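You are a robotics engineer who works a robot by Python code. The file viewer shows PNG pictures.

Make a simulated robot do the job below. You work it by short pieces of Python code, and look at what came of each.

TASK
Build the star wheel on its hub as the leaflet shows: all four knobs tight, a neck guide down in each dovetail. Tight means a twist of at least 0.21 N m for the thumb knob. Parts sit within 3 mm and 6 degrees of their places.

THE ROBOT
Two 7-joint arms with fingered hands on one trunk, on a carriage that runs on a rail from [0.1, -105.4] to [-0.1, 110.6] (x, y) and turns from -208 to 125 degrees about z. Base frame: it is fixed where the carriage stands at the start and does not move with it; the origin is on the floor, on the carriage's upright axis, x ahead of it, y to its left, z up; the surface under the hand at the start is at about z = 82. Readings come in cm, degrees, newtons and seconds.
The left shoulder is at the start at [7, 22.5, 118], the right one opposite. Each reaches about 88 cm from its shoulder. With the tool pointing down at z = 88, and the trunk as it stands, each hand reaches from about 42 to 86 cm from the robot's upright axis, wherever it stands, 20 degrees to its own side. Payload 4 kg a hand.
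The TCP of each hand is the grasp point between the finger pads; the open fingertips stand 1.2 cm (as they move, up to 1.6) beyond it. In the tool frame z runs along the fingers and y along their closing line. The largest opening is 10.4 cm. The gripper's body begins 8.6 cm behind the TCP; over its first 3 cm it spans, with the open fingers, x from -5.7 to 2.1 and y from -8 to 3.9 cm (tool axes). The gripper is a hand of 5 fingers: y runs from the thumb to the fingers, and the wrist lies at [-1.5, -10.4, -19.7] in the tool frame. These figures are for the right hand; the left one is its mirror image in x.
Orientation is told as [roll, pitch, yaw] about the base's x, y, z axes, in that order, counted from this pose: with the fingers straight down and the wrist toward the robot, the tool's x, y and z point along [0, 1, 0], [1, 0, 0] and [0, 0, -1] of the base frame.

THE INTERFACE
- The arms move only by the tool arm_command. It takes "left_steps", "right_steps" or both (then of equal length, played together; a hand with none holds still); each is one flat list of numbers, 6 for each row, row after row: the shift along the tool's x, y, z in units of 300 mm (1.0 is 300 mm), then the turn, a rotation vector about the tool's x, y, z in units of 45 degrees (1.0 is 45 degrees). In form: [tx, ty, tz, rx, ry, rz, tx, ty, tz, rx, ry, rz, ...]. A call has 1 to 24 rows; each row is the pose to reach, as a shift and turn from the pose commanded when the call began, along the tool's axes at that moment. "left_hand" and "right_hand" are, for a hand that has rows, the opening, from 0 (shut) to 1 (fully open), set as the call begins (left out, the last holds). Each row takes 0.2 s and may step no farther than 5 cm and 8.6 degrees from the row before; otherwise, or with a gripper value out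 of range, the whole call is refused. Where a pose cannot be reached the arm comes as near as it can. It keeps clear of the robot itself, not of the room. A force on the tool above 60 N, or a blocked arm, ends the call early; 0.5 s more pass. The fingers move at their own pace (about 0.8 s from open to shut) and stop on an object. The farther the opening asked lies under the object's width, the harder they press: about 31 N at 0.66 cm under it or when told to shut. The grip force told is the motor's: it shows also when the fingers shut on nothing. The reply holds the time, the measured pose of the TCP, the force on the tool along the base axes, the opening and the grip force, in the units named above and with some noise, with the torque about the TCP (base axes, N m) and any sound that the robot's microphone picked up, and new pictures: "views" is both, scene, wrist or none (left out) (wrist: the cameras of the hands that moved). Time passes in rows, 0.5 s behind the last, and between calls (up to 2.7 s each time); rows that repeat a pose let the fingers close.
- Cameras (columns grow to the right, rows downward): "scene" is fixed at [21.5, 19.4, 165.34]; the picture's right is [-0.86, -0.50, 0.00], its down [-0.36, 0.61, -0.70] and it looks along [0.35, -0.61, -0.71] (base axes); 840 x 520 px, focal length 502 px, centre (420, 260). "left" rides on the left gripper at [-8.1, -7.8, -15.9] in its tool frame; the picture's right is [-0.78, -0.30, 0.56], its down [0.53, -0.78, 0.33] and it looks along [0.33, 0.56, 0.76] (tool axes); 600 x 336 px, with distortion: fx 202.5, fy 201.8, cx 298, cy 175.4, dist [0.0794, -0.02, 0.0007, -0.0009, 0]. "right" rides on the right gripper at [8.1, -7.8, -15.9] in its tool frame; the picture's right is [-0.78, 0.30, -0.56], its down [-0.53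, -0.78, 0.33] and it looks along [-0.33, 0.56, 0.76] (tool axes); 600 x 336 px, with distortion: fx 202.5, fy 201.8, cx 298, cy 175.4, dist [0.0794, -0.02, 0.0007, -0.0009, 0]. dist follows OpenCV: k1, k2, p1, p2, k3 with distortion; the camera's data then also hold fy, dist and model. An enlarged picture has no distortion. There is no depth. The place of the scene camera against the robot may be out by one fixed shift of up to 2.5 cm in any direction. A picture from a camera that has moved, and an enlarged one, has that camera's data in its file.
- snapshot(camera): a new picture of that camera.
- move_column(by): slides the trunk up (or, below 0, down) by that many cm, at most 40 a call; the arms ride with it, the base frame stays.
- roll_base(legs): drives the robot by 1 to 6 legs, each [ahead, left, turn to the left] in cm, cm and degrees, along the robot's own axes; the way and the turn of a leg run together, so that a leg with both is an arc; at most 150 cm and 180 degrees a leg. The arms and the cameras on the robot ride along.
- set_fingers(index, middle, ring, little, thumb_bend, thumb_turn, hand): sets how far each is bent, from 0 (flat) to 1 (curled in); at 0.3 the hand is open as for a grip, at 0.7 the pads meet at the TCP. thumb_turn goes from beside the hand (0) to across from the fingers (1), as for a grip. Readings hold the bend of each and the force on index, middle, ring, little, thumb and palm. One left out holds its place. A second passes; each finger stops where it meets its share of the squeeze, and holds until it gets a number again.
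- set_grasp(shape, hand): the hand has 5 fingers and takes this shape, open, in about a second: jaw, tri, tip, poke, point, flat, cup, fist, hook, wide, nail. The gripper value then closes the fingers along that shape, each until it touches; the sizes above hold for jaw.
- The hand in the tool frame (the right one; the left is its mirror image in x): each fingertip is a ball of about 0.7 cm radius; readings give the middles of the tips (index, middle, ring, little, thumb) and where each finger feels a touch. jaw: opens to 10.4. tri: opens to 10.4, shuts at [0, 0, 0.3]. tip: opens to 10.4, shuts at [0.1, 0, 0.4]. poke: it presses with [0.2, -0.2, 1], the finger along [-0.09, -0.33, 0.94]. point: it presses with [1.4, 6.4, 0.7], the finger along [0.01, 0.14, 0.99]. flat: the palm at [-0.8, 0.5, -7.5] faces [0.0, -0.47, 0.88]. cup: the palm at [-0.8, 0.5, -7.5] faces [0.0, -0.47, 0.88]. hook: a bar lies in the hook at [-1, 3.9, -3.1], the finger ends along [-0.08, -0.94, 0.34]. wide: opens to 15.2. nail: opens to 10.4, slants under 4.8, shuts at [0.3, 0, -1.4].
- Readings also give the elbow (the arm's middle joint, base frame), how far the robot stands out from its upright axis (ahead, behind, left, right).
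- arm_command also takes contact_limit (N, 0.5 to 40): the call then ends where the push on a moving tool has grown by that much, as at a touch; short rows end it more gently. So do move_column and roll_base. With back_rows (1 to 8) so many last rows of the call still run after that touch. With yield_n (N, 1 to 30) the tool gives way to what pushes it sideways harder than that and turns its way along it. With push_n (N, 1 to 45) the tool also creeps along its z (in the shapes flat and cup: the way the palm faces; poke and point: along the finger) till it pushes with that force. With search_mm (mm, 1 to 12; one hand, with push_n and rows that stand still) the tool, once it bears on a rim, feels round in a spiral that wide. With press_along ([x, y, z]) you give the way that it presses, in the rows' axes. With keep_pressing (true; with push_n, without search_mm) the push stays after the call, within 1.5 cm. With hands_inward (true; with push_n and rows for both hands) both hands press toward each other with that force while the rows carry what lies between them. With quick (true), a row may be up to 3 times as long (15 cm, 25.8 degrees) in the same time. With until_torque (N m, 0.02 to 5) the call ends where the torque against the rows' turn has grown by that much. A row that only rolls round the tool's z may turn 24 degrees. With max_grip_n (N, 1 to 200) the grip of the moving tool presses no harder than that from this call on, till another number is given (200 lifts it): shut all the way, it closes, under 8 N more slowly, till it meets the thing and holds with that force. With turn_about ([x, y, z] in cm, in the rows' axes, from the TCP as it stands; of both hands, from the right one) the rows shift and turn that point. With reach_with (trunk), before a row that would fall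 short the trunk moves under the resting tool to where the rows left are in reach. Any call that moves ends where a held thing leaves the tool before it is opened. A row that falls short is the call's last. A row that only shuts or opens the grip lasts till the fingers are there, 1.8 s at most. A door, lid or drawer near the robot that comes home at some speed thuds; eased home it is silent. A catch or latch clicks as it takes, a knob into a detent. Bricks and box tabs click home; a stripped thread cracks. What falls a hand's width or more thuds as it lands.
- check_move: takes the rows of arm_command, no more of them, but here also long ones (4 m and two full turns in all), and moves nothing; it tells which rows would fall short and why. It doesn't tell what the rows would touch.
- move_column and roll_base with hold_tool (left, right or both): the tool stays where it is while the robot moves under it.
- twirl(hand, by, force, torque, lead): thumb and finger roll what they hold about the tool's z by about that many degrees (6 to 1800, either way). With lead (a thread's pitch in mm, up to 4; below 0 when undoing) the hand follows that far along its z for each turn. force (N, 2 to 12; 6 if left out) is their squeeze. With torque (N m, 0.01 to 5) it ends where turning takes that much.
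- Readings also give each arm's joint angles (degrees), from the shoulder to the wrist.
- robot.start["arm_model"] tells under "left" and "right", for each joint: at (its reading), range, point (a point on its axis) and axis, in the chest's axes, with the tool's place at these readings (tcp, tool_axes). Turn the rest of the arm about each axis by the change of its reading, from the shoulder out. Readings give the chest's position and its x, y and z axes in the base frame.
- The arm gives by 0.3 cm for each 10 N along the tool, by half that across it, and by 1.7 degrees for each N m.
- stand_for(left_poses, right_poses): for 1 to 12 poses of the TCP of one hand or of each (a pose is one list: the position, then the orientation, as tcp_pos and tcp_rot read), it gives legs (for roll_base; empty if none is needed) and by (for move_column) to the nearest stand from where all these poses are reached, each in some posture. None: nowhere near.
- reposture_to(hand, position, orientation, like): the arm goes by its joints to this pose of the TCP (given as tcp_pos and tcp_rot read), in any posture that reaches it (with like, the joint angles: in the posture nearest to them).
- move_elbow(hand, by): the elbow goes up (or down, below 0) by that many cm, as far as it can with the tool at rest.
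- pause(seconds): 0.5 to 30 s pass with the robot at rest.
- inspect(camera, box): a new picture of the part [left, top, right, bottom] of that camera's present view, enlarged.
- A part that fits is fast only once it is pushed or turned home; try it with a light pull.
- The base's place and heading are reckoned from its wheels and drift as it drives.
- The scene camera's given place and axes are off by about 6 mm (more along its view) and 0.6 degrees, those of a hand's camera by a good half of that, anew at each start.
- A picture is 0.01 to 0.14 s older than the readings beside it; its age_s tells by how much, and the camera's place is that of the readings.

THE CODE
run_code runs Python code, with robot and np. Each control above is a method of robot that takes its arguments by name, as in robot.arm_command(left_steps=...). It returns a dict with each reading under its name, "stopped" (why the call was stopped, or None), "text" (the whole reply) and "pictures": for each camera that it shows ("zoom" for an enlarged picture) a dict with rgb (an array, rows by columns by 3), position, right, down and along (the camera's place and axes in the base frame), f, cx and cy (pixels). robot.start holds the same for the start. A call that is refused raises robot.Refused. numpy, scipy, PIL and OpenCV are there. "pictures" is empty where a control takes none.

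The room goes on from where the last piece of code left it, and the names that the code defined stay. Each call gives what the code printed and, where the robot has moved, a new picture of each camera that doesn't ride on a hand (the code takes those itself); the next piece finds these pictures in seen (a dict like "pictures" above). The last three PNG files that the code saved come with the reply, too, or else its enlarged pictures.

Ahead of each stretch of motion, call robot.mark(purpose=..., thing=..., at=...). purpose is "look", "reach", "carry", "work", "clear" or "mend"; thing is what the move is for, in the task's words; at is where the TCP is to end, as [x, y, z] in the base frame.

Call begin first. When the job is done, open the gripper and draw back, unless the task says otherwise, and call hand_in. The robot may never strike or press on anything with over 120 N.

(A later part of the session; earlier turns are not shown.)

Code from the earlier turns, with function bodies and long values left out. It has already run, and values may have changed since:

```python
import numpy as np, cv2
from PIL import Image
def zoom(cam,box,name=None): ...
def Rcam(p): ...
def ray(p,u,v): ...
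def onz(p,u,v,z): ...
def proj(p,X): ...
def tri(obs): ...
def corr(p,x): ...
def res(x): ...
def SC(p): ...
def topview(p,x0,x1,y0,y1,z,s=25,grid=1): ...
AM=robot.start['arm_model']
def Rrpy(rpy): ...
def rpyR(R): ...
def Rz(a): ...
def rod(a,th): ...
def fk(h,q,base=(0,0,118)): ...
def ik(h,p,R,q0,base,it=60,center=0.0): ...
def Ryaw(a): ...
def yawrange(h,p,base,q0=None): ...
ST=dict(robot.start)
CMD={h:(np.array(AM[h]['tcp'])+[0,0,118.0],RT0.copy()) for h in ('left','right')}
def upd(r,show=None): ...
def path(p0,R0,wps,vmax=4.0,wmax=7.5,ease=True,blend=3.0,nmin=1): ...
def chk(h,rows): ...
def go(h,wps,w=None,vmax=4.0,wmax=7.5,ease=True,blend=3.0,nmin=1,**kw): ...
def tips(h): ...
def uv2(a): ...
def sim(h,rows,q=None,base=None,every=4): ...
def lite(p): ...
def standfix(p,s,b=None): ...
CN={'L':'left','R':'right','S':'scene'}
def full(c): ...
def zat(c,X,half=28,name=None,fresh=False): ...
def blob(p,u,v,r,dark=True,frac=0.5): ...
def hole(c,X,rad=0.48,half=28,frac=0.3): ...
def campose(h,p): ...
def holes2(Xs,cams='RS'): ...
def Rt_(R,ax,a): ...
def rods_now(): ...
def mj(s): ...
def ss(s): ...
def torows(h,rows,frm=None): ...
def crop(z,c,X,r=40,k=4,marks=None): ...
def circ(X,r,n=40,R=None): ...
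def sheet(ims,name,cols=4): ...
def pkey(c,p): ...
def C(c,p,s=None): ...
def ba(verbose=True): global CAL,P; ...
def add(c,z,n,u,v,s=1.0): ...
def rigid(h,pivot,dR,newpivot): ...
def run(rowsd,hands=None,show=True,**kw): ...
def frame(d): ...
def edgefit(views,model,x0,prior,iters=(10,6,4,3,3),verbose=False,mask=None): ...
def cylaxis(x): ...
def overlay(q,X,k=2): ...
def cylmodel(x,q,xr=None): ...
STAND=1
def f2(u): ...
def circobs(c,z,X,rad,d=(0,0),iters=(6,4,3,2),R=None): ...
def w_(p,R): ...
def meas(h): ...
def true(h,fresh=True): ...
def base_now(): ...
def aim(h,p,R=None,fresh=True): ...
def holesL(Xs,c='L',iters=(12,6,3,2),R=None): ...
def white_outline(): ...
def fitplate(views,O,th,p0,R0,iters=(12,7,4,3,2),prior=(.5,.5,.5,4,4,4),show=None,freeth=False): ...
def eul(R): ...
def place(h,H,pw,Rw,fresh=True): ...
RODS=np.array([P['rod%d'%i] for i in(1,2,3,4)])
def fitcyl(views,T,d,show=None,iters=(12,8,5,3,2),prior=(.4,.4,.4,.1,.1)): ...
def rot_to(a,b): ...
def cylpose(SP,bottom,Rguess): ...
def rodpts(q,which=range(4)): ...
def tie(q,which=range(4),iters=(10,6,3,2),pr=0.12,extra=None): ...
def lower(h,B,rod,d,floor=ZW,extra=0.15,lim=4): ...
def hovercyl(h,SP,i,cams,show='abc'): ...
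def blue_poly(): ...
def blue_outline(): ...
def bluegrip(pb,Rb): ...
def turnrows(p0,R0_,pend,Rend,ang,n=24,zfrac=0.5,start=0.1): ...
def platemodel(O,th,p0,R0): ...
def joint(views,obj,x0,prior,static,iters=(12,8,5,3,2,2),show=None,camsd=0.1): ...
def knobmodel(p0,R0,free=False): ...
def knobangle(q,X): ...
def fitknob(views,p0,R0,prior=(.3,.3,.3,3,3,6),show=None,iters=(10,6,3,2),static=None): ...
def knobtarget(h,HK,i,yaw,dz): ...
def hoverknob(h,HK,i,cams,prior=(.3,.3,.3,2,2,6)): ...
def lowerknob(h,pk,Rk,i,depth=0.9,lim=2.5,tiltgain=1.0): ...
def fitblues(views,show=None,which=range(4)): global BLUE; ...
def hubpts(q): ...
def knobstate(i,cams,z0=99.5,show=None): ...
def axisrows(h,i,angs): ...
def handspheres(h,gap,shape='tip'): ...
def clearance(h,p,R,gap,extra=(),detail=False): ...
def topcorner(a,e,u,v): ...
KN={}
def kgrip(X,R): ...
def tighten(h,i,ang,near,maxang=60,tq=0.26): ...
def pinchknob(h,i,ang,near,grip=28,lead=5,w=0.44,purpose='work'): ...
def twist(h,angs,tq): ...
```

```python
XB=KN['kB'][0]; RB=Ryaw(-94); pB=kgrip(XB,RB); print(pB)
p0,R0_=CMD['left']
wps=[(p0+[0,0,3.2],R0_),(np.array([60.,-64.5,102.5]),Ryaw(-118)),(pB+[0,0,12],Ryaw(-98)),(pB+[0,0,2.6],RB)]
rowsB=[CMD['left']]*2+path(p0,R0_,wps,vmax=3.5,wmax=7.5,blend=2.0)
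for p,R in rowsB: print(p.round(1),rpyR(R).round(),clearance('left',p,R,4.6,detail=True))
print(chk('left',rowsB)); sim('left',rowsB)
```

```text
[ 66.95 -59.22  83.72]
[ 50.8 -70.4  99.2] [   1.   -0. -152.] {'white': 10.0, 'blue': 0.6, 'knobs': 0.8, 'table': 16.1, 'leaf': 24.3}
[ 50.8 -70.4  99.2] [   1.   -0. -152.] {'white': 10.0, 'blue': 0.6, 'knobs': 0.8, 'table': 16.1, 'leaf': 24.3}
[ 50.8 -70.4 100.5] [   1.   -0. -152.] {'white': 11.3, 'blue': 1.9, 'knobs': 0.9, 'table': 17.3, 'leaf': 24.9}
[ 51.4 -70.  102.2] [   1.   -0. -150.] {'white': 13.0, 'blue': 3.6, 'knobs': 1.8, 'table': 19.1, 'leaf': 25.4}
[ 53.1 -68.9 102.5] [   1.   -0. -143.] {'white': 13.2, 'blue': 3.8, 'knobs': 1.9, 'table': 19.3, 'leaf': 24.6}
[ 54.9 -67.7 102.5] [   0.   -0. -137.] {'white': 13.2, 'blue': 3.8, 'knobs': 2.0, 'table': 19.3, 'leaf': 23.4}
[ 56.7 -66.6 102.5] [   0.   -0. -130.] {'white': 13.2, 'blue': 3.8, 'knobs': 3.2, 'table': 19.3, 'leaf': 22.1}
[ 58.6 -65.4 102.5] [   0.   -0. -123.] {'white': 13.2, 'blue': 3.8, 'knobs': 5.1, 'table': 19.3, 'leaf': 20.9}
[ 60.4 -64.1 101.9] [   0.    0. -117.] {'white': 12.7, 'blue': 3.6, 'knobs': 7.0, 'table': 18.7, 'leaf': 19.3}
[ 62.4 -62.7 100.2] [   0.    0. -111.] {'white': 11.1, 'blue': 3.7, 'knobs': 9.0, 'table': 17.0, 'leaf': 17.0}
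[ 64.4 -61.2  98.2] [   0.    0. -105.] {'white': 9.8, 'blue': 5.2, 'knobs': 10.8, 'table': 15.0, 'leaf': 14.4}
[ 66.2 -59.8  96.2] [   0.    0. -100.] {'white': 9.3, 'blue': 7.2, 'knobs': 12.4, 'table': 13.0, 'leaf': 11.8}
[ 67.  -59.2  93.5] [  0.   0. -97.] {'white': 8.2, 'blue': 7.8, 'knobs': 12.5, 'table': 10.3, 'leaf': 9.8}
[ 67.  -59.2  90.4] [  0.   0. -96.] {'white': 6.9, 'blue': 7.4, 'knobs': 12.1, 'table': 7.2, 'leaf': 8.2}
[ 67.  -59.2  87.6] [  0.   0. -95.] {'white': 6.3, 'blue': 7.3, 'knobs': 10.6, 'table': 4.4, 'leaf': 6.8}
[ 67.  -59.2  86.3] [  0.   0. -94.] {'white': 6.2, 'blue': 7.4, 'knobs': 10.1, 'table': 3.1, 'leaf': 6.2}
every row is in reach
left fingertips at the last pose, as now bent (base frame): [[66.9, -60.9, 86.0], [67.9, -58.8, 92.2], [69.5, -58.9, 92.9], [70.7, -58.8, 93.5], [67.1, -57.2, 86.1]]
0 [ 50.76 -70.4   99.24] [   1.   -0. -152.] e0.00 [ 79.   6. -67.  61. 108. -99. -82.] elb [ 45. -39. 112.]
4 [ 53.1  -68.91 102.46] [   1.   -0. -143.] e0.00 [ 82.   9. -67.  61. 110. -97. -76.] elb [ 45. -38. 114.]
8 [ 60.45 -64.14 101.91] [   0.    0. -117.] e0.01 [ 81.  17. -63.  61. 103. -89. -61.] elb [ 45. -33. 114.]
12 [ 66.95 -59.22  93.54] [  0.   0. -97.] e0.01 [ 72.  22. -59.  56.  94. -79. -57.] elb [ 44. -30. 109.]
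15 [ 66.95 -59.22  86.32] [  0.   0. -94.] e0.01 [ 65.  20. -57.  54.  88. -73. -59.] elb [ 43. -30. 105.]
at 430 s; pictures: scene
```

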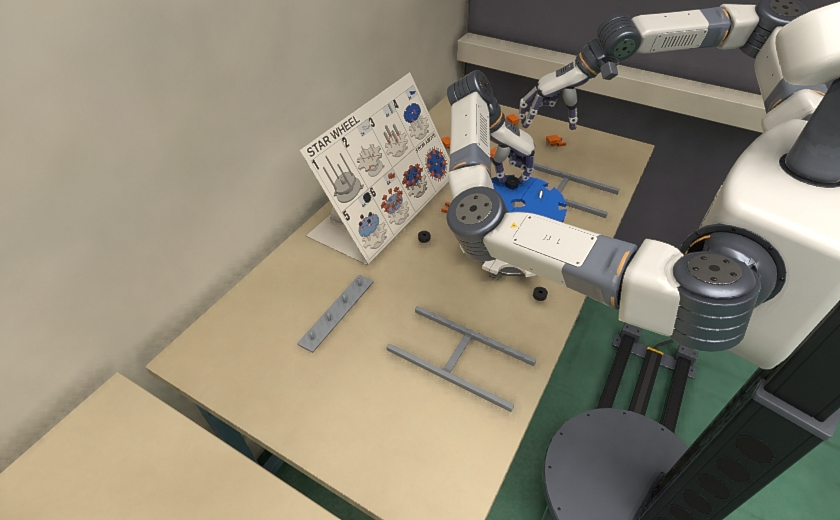

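```python
robot.mark(purpose='reach',thing='third knob',at=list(map(float,pB)))
r=run({'left':rowsB},{'left':0.46},max_grip_n=10)
pt,Rt=true('left'); print('true',pt,rpyR(Rt))
vs=[C('L',zat('L',XB,30))]
try: vs.append(C('S',zat('S',XB,43)))
except Exception as e: print(e)
pkB,RkB=fitknob(vs[:1],XB,Rz(KN['kB'][1]),prior=(.3,.3,.03,.1,.1,6),show='a'); print(pkB,eul(RkB),'in tool',(pkB-pt)@Rt)
Image.fromarray(full('L')['rgb']).save('b.png'); Image.fromarray(full('R')['rgb']).save('c.png')
```

```text
t=434.2 stop=None left: pos [66.82, -58.89, 86.27] rot [0.2, 0.1, -94.5] F [0.6, -0.2, 0.1] T [0.01, 0.0, -0.03] w 4.81 g 0.0 ff [0.1, 0.0, 0.0, 0.0, 0.0, 0.0]
   q [68.8, 22.8, -67.9, 54.6, 97.6, -68.4, -60.2] elbow [43.63, -29.34, 107.12] chest [-0.15, -54.28, 118.14]
  EXTRA: ["left joints allow a turn about the tool's z of: [30.0, -180.0]"]
true [ 66.7  -59.    86.28] [  0.35   0.02 -94.5 ]
edgefit n 47 inl 46 med 0.12
  shifts [[-0.0, -0.0, -0.0]]
[ 66.9  -59.12  83.88] [-0.    0.01 13.57] in tool [0.2 0.1 2.4]
at 434 s; pictures: scene, a.png, b.png, c.png
```

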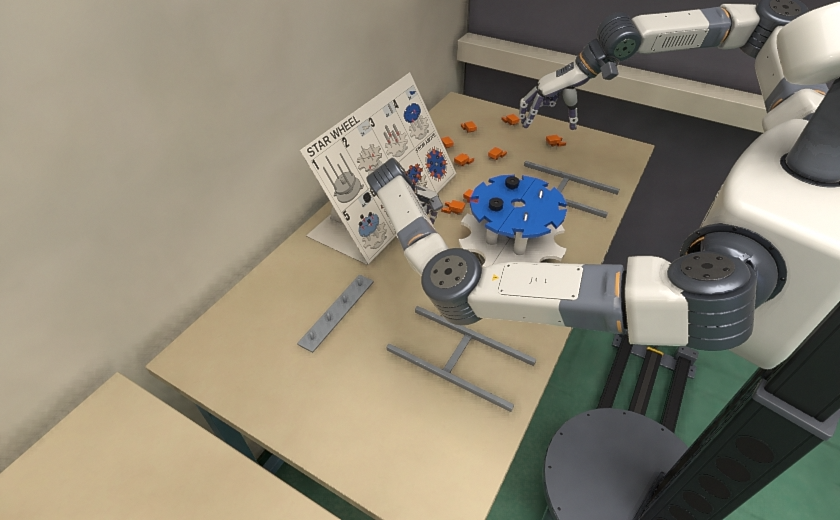

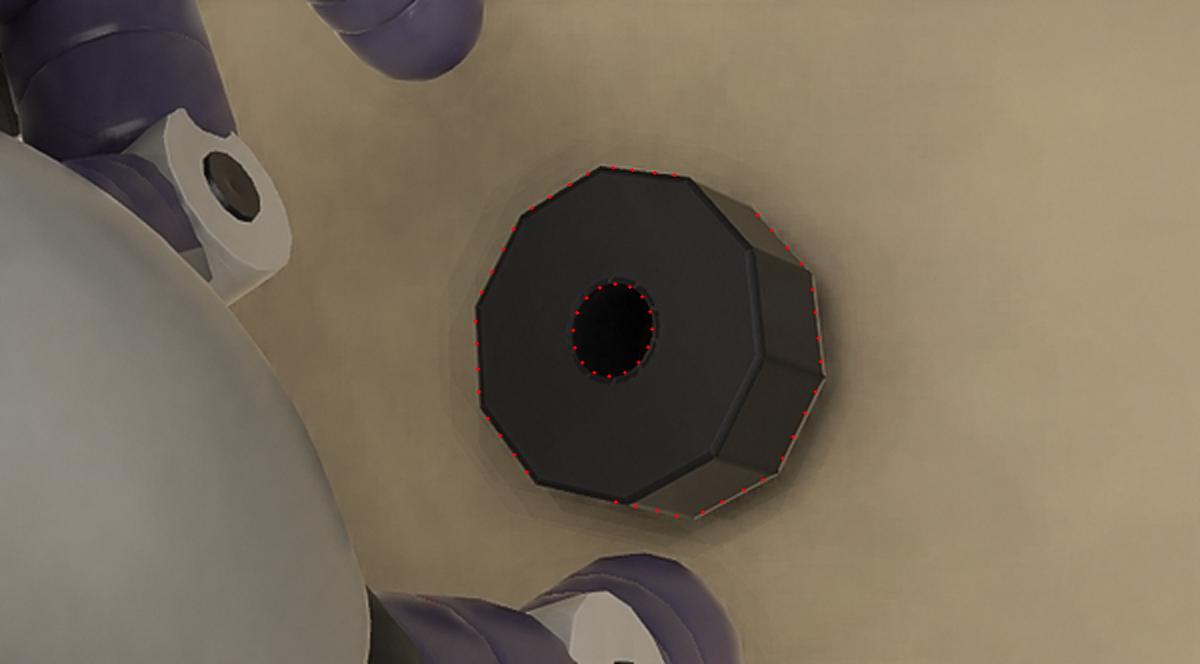

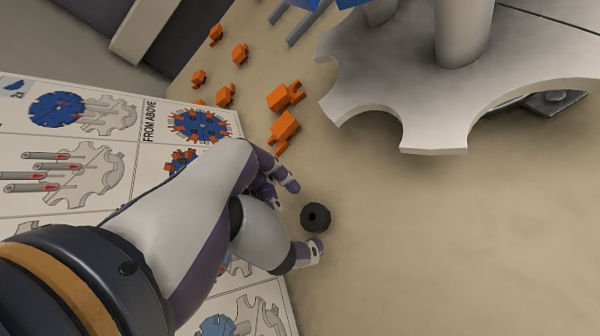

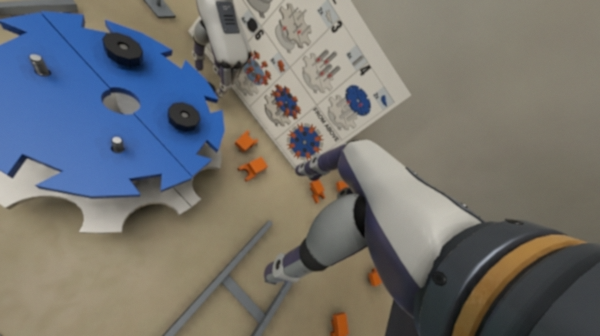

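```python
GV=[]
def keep(c,box,name=None):
    z=zoom(CN[c],box,name); GV.append((c,z,STAND)); return z
keep('L',[225,75,350,160],'a.png'); keep('L',[155,15,325,115],'b.png')
keep('R',[200,125,310,187],'c.png'); keep('R',[280,160,380,216]); keep('R',[300,255,445,336])
keep('S',[425,165,565,252]); keep('S',[435,100,575,187])
```

```text
at 434 s; pictures: a.png, b.png, c.png
```

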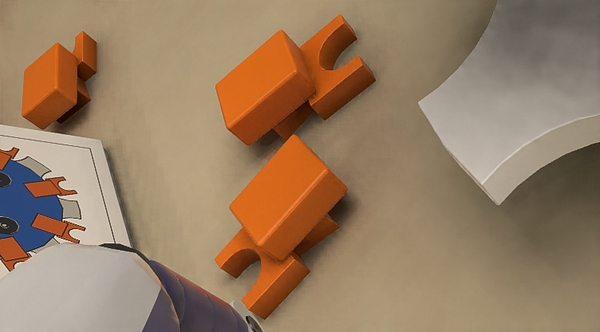

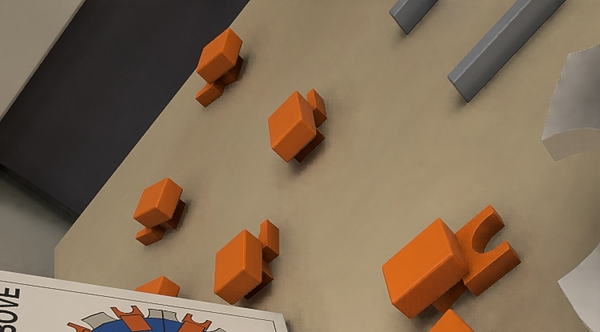

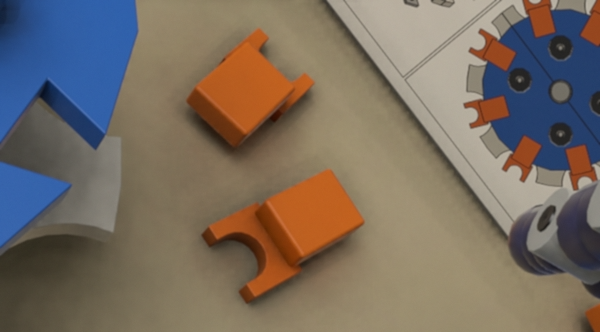

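```python
RB=Ryaw(eul(RkB)[2]-108); tg=aim('left',kgrip(pkB,RB),RB)
r=go('left',[tg],vmax=1.2)
r=run({'left':[CMD['left']]},{'left':0.0},max_grip_n=10)
print(ST['left_fingertips'][0],ST['left_fingertips'][4])
pt,Rt=true('left'); pk,Rk=fitknob([C('L',zat('L',pkB,30))],pkB,RkB,prior=(.3,.3,.05,1,1,6),show='a'); HK=((pk-pt)@Rt,Rt.T@Rk); print(pk,eul(Rk),HK[0])
tg=knobtarget('left',HK,2,-55,1.0); p0,R0_=CMD['left']
wps=[(p0+[0,0,8],R0_),(np.array([62.5,-62,103.]),Ryaw(-82)),(tg[0]+[2.5,1,1.5],Ryaw(-58)),tg]
rows=path(p0,R0_,wps,vmax=3.8,wmax=7.5,blend=3.0)
for p,R in rows: print(p.round(1),rpyR(R).round(),clearance('left',p,R,3,detail=True))
print(chk('left',rows)); sim('left',rows)
```

```text
t=435.6 stop=None left: pos [67.33, -59.3, 83.8] rot [-0.1, -0.1, -94.4] F [-0.6, -0.4, 0.0] T [0.01, 0.01, 0.01] w 4.81 g 0.0 ff [0.0, 0.0, 0.0, 0.1, 0.0, 0.0]
   q [67.2, 20.1, -67.3, 49.4, 97.7, -67.6, -63.9] elbow [43.56, -30.78, 106.14] chest [-0.13, -54.28, 118.13]
  EXTRA: ["left joints allow a turn about the tool's z of: [20.0, -180.0]"]
t=437.4 stop=None left: pos [67.4, -59.38, 83.71] rot [-0.1, -0.1, -94.4] F [0.2, 0.8, -0.3] T [-0.01, -0.01, -0.01] w 2.63 g 6.6 ff [4.9, 0.0, 0.0, 0.0, 5.0, 0.0]
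   q [67.2, 20.1, -67.3, 49.3, 97.6, -67.5, -63.9] elbow [43.56, -30.78, 106.14] chest [-0.14, -54.28, 118.13]
  EXTRA: ["left joints allow a turn about the tool's z of: [20.0, -180.0]"]
[-0.01, 1.9, 0.34] [0.01, -2.24, 0.32]
edgefit n 40 inl 40 med 0.18
  shifts [[0.0, -0.0, 0.0]]
[ 66.91 -59.26  83.92] [-0.   -0.09 13.35] [-0.25 -0.12 -0.13]
[ 67.1 -59.5  85.1] [ -0.  -0. -94.] {'white': 6.3, 'blue': 7.3, 'knobs': 9.7, 'table': 1.9, 'leaf': 5.4}
[ 67.1 -59.5  88.3] [ -0.  -0. -94.] {'white': 6.8, 'blue': 7.5, 'knobs': 10.7, 'table': 5.1, 'leaf': 6.9}
[ 66.8 -59.7  91.7] [ -0.  -0. -94.] {'white': 7.4, 'blue': 7.7, 'knobs': 12.2, 'table': 8.5, 'leaf': 8.9}
[ 65.8 -60.2  95. ] [ -0.  -0. -90.] {'white': 8.5, 'blue': 7.1, 'knobs': 12.1, 'table': 11.8, 'leaf': 11.4}
[ 64.5 -60.9  98.2] [ -0.   0. -87.] {'white': 10.3, 'blue': 6.4, 'knobs': 11.7, 'table': 15.0, 'leaf': 14.0}
[ 63.  -61.7 101.3] [ -0.   0. -84.] {'white': 12.6, 'blue': 6.0, 'knobs': 10.2, 'table': 18.1, 'leaf': 16.6}
[ 60.7 -62.7 102.9] [  0.   0. -80.] {'white': 13.7, 'blue': 5.4, 'knobs': 8.2, 'table': 19.7, 'leaf': 19.3}
[ 57.6 -64.1 103.1] [  0.   0. -75.] {'white': 13.9, 'blue': 4.5, 'knobs': 5.3, 'table': 19.9, 'leaf': 22.0}
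[ 54.3 -65.5 103.2] [  0.   0. -70.] {'white': 14.0, 'blue': 4.6, 'knobs': 3.5, 'table': 20.0, 'leaf': 24.7}
[ 51.1 -66.8 103.3] [  0.   0. -65.] {'white': 14.1, 'blue': 4.7, 'knobs': 2.7, 'table': 20.1, 'leaf': 27.5}
[ 47.8 -68.2 103.3] [  0.   0. -60.] {'white': 14.0, 'blue': 4.6, 'knobs': 2.7, 'table': 20.1, 'leaf': 30.2}
[ 45.1 -69.4 102.6] [ -0.  -0. -56.] {'white': 13.4, 'blue': 4.0, 'knobs': 2.2, 'table': 19.4, 'leaf': 32.2}
[ 43.9 -69.8 101.9] [ -0.  -0. -55.] {'white': 12.7, 'blue': 3.3, 'knobs': 1.5, 'table': 18.8, 'leaf': 32.8}
every row is in reach
left fingertips at the last pose, as now bent (base frame): [[45.0, -71.1, 101.5], [44.4, -68.7, 107.1], [45.5, -67.5, 107.9], [46.4, -66.8, 108.5], [42.6, -67.8, 101.6]]
0 [ 67.15 -59.49  85.09] [ -0.  -0. -94.] e0.01 [ 67.  20. -64.  51.  94. -70. -61.] elb [ 43. -31. 106.]
4 [ 64.46 -60.94  98.22] [ -0.   0. -87.] e0.00 [ 73.  25. -59.  70.  88. -76. -36.] elb [ 44. -28. 110.]
8 [ 54.33 -65.47 103.23] [  0.   0. -70.] e0.00 [ 78.  29. -66.  99.  76. -73.   9.] elb [ 44. -26. 112.]
12 [ 43.92 -69.83 101.95] [ -0.  -0. -55.] e0.00 [ 84.  23. -77. 116.  61. -77.  51.] elb [ 45. -30. 115.]
at 437 s; pictures: scene, a.png
```

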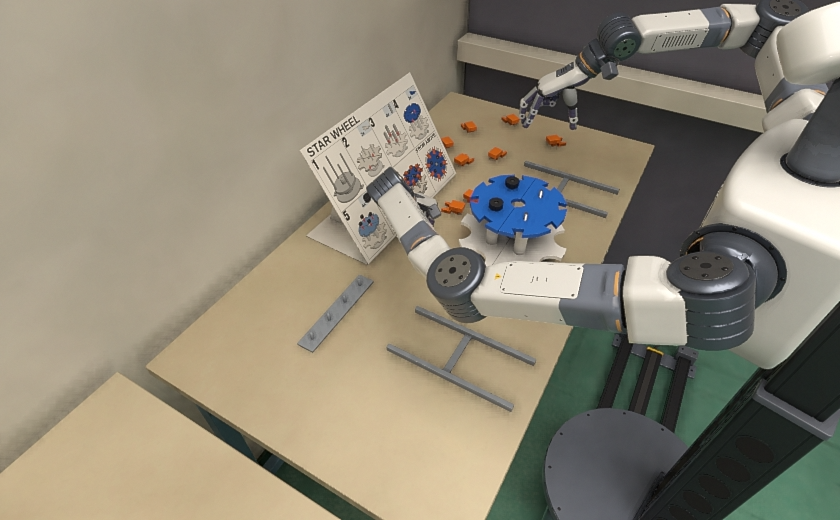

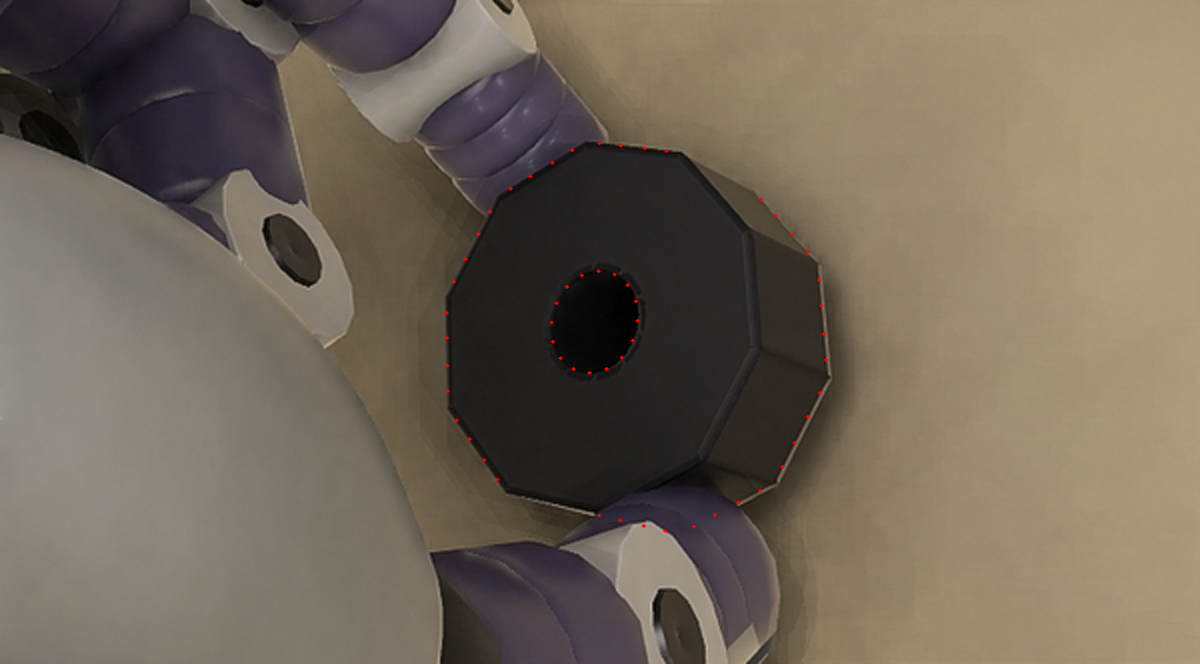

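```python
robot.mark(purpose='carry',thing='third knob onto its rod',at=[43.7,-69.9,99.8])
r=run({'left':rows})
pk,Rk=hoverknob('left',HK,2,'LRS')
```

```text
t=440.5 stop=None left: pos [43.8, -69.54, 101.9] rot [0.1, -0.2, -54.8] F [-0.6, -0.1, 0.3] T [0.03, -0.01, 0.03] w 2.52 g 9.8 ff [8.8, 0.0, 0.0, 0.0, 8.8, 0.0]
   q [83.5, 23.3, -77.0, 116.9, 60.8, -77.8, 50.5] elbow [45.4, -29.51, 114.81] chest [-0.14, -54.27, 118.16]
  EXTRA: ["left joints allow a turn about the tool's z of: [200.0, -140.0]"]
edgefit n 357 inl 353 med 0.3
  shifts [[0.04, -0.02, -0.16], [-0.12, 0.0, -0.07], [-0.04, 0.04, -0.0]]
knob [ 43.46 -69.71 102.29] [ 0.22  0.16 53.66] bottom-rod [-0.19  0.07  1.09] in tool [-0.34 -0.18 -0.4 ]
at 441 s; pictures: scene, a.png, b.png, c.png
```

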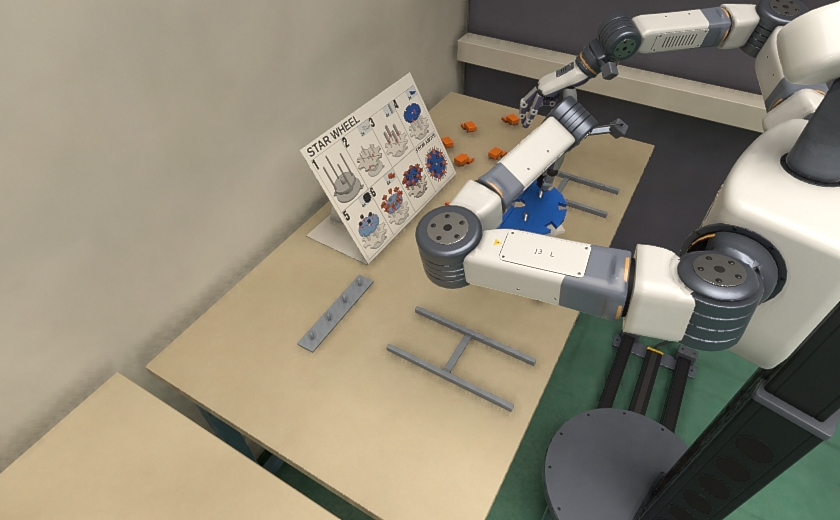

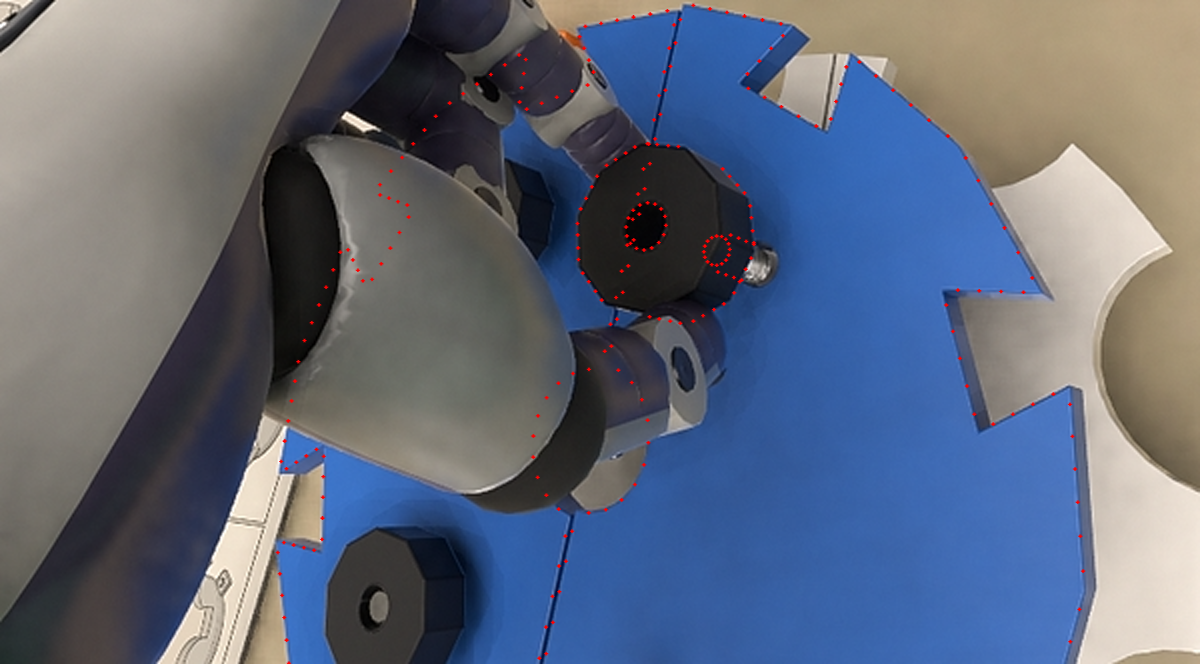

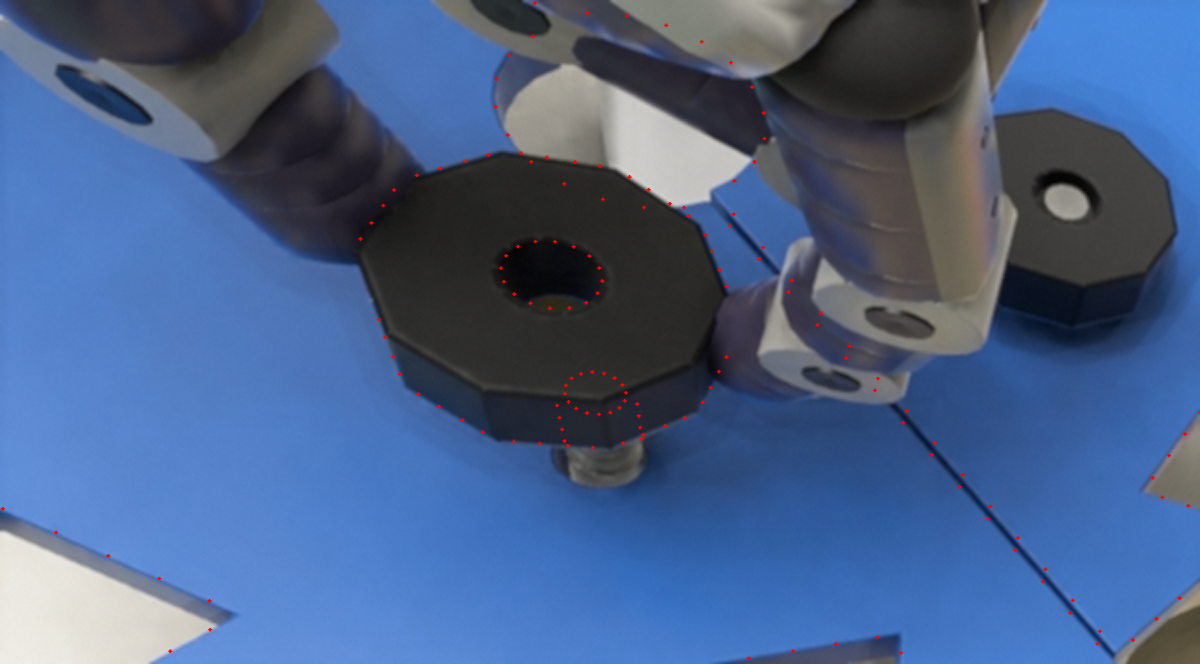

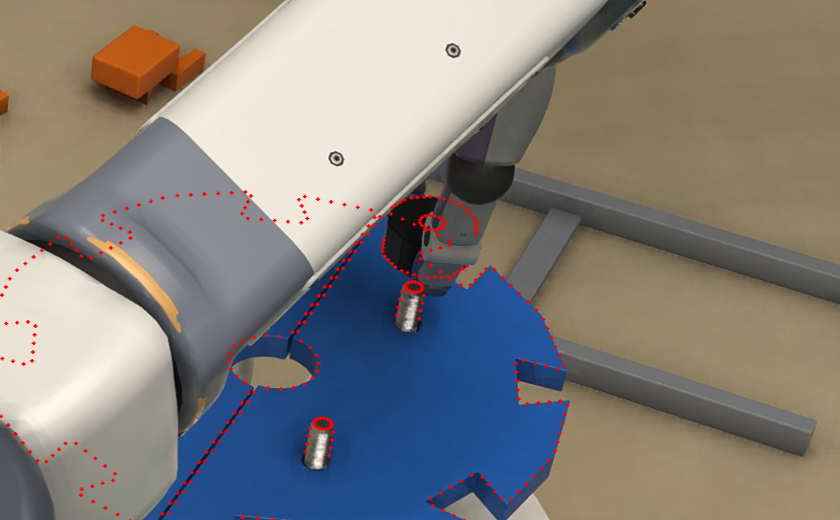

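```python
r=lowerknob('left',pk,Rk,2,depth=1.6)
pk2,Rk2=hoverknob('left',HK,2,'LRS',prior=(.2,.2,.3,3,3,6))
pt,Rt=true('left'); print('true',pt,rpyR(Rt),'rod in tool',(np.r_[RODS[2][:2],99.6]-pt)@Rt)
```

```text
t=444.7 stop=stopped in row 18 (left hand): the force on the tool changed by as much as was asked; the commanded pose now lies on the row's line, as far along as the tool got left: pos [44.02, -69.69, 99.57] rot [-0.1, -0.2, -54.9] F [0.3, 0.3, 0.8] T [-0.02, -0.02, 0.04] w 2.57 g 10.2 ff [9.1, 0.1, 0.0, 0.1, 8.5, 0.0]
   q [81.0, 23.6, -78.6, 116.8, 57.8, -76.2, 50.4] elbow [45.2, -29.24, 113.58] chest [-0.15, -54.28, 118.16]
  EXTRA: ["left joints allow a turn about the tool's z of: [200.0, -130.0]", "stopped in row 18 (left hand): the force on the tool changed by as much as was asked; the commanded pose now lies on the row's line, as far along as the tool got"]
edgefit n 312 inl 302 med 0.29
  shifts [[0.02, -0.03, -0.07], [-0.13, -0.01, -0.06], [-0.06, 0.06, 0.0]]
knob [ 43.68 -69.76 100.04] [ 1.15  2.59 54.27] bottom-rod [-0.05 -0.03 -1.15] in tool [-0.3  -0.16 -0.34]
true [ 44.02 -69.72  99.71] [  0.03  -0.46 -54.88] rod in tool [-0.34 -0.17  0.11]
at 445 s; pictures: scene, a.png, b.png, c.png
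```

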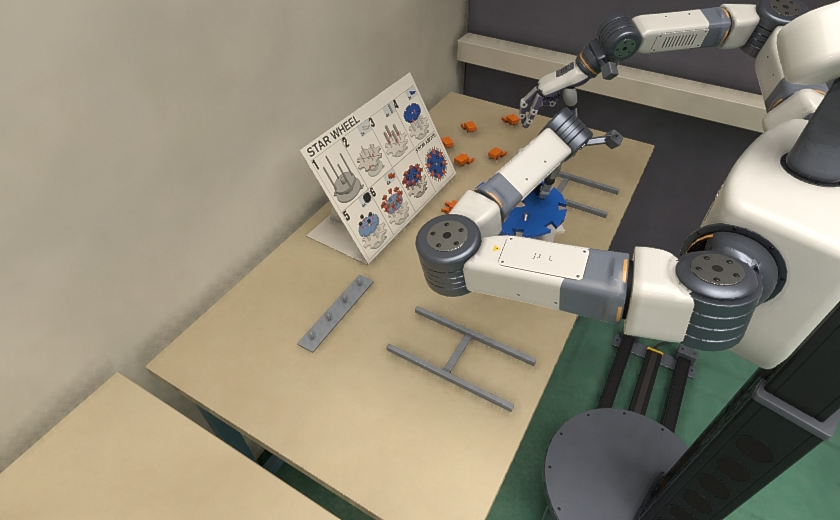

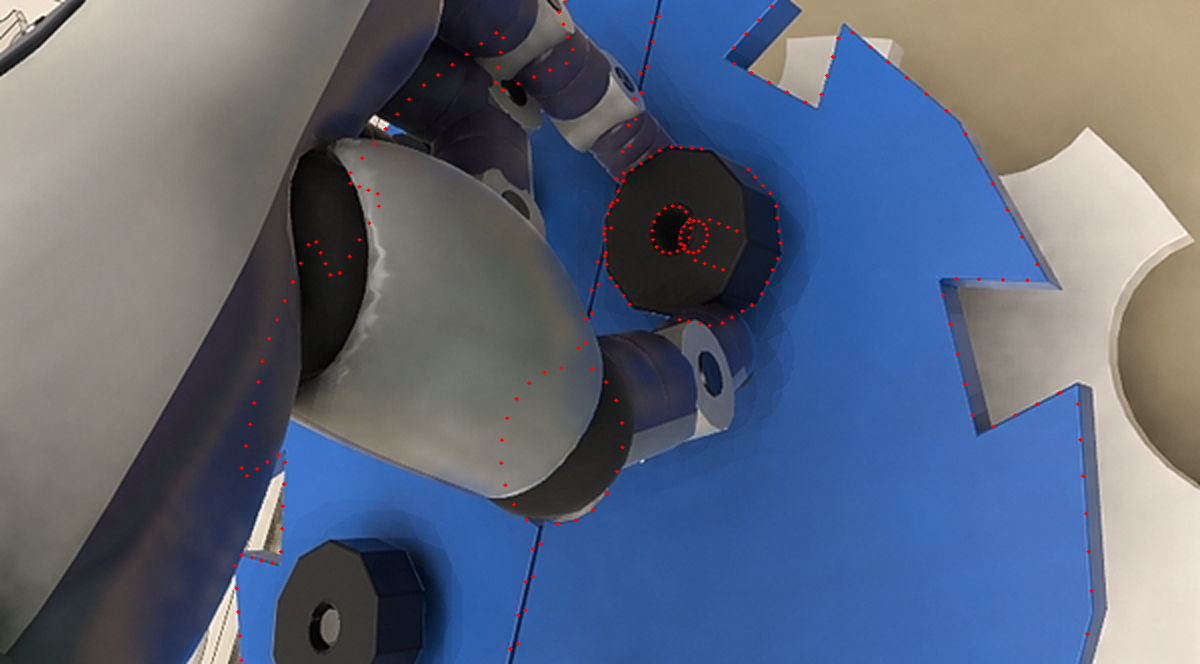

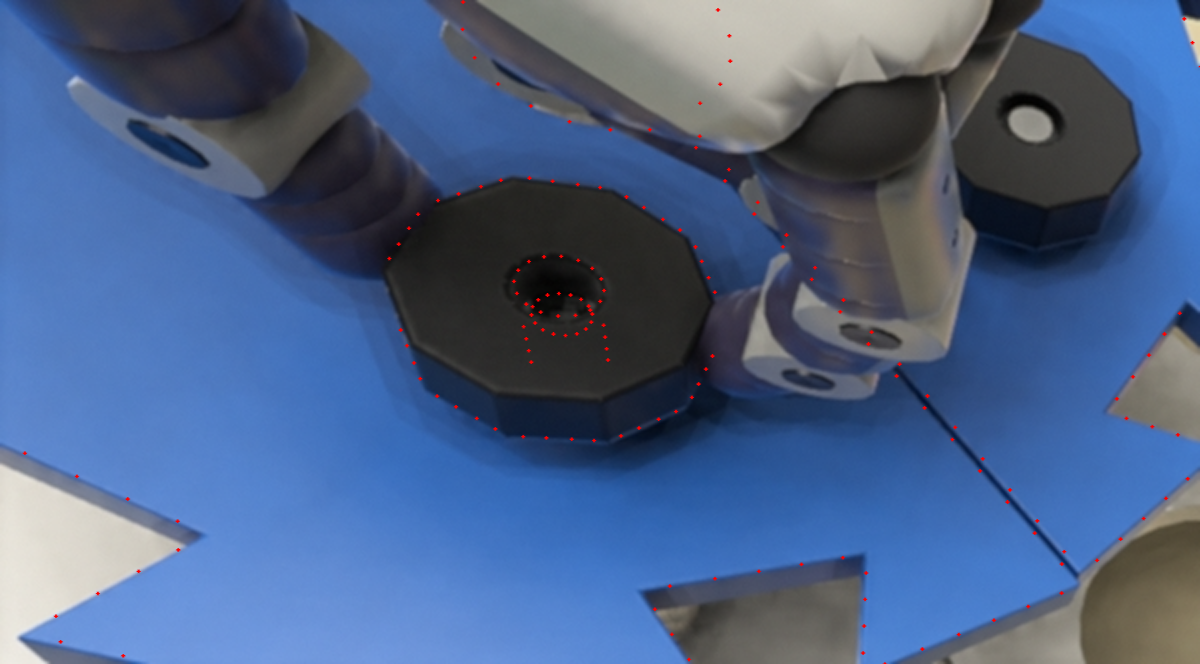

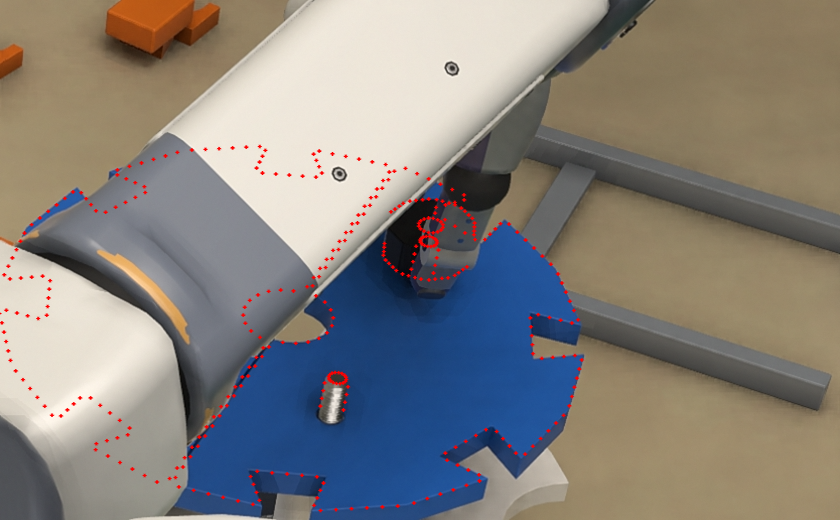

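```python
FREE=[1]
robot.mark(purpose='work',thing='third knob: run it down the thread',at=[43.7,-69.9,99.2])
p0,R0_=CMD['left']; tg=(p0+R0_@np.array([-0.3,0,0])+[0,0,0.08],R0_)
r=run({'left':[CMD['left'],tg,tg]},{'left':0.38})
r=robot.twirl(hand='left',by=1800,force=6,torque=0.06,lead=1.25); upd(r,'left'); CMD['left']=meas('left')
pt,Rt=true('left'); print('true',pt,rpyR(Rt),'rod in tool',(np.r_[RODS[2][:2],99.6]-pt)@Rt)
ks=knobstate(2,'LR',z0=99.55,show='ab')
```

```text
t=446.2 stop=None left: pos [43.84, -69.82, 99.69] rot [-0.1, -0.2, -54.9] F [0.3, -0.3, 0.8] T [0.01, -0.02, 0.02] w 4.0 g 0.0 ff [0.1, 0.1, 0.0, 0.0, 0.1, 0.1]
   q [81.1, 23.2, -78.6, 116.7, 57.8, -76.4, 50.6] elbow [45.24, -29.23, 113.8] chest [-0.15, -54.3, 118.16]
  EXTRA: ["left joints allow a turn about the tool's z of: [200.0, -130.0]"]
t=504.3 stop=the twist at the wrist rose to the torque asked for left: pos [43.92, -69.87, 99.35] rot [-0.1, -0.2, -54.9] F [0.5, -0.5, 0.6] T [0.03, 0.01, -0.05] w 2.88 g 0.1 ff [0.1, 0.1, 0.1, 0.0, 0.1, 0.1]
   q [80.7, 23.3, -78.9, 116.7, 57.2, -76.1, 50.7] elbow [45.04, -29.66, 113.51] chest [-0.14, -54.29, 118.16]
  EXTRA: ['fingers rolled: 1062.0', 'strokes: 28', 'stopped: the twist at the wrist rose to the torque asked for']
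true [ 43.75 -69.92  99.33] [ -0.    -0.21 -54.96] rod in tool [-0.01 -0.17 -0.27]
edgefit n 129 inl 118 med 0.28
  shifts [[-0.11, -0.04, -0.1], [-0.13, 0.01, -0.1]]
knob 2 [0.   0.01 1.96] angle [ 0.03  0.01 17.14]
at 504 s; pictures: scene, a.png, b.png
```

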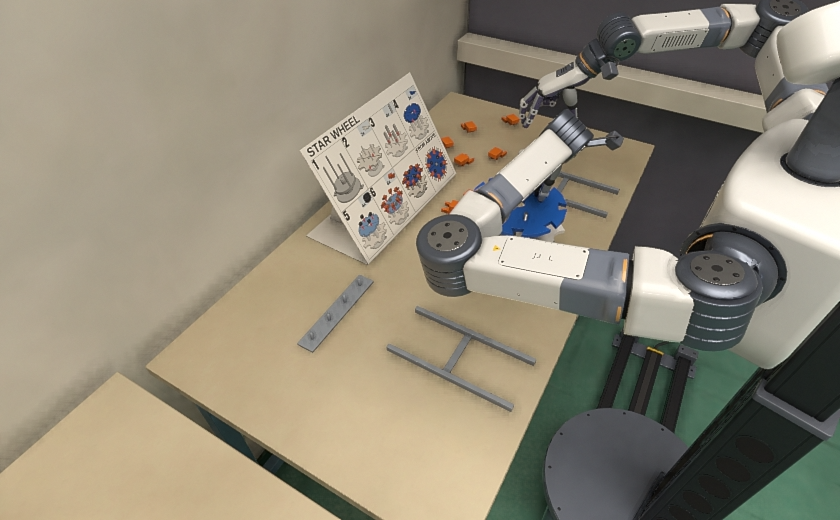

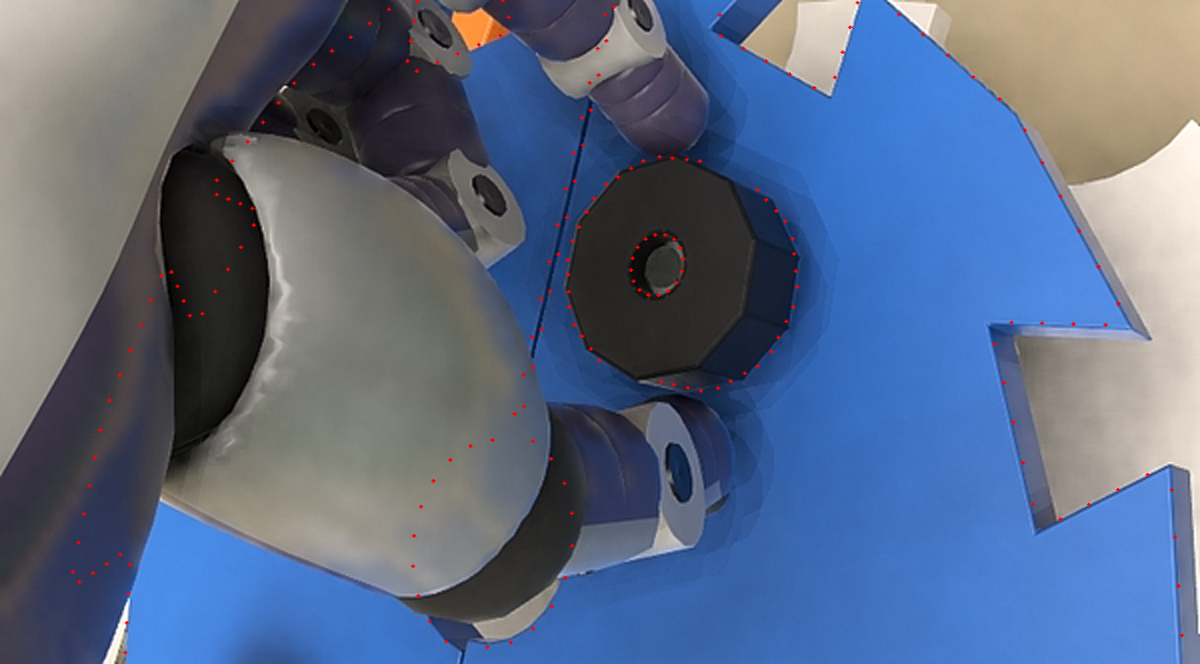

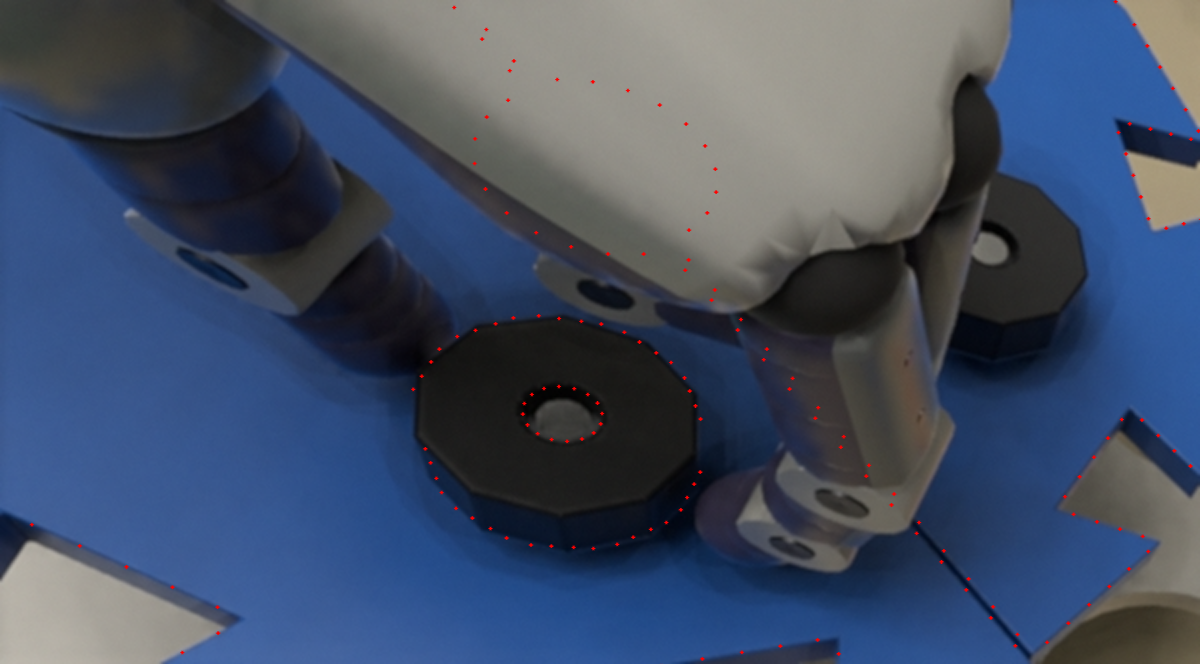

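```python
def flats(c,X,name=None):
    "flat normal (deg mod 36) from the 10th harmonic of the outline's radius"
    q=C(c,zat(c,X,36)); best=[]
    for a in range(0,36,6):
        m,pose=knobmodel(np.array(X,float),Rz(a)); x=edgefit([q],m,np.zeros(6),np.array([.3,.3,.05,.3,.3,8]),iters=(10,6,3,2))
        Y,Tn=m(x,q); g=cv2.GaussianBlur(q['rgb'].astype(np.float32),(0,0),0.8); uv=proj(q,Y[:40]); t=proj(q,Y[:40]+0.01*Tn[:40])-uv; t/=np.linalg.norm(t,axis=1)[:,None]; n=np.c_[-t[:,1],t[:,0]]
        f=lambda w:cv2.remap(g,w[:,0][None].astype(np.float32),w[:,1][None].astype(np.float32),cv2.INTER_LINEAR)[0]
        s=np.sqrt(np.linalg.norm(f(uv+.6*n)-f(uv-.6*n),axis=1)).mean(); best.append((round(float(s),2),round(float(eul(pose(x)[1])[2]%36),1),Y,pose(x)[0]))
    best.sort(key=lambda b:-b[0]); print(c,[b[:2] for b in best],best[0][3])
    if name: Image.fromarray(overlay(q,best[0][2])).save(name)
    return best[0][1]
X=np.r_[RODS[2][:2],99.48]; aL=flats('L',X,'a.png'); aR=flats('R',X,'b.png')
```

```text
L [(5.55, 1.0), (5.54, 0.9), (5.53, 0.9), (5.53, 0.8), (5.51, 0.7), (3.81, 13.7)] [ 43.63 -69.82  99.27]
R [(4.63, 1.6), (4.63, 1.8), (4.34, 1.2), (4.09, 1.2), (3.63, 31.1), (3.02, 15.3)] [ 43.52 -69.76  99.4 ]
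at 504 s; pictures: a.png, b.png
```

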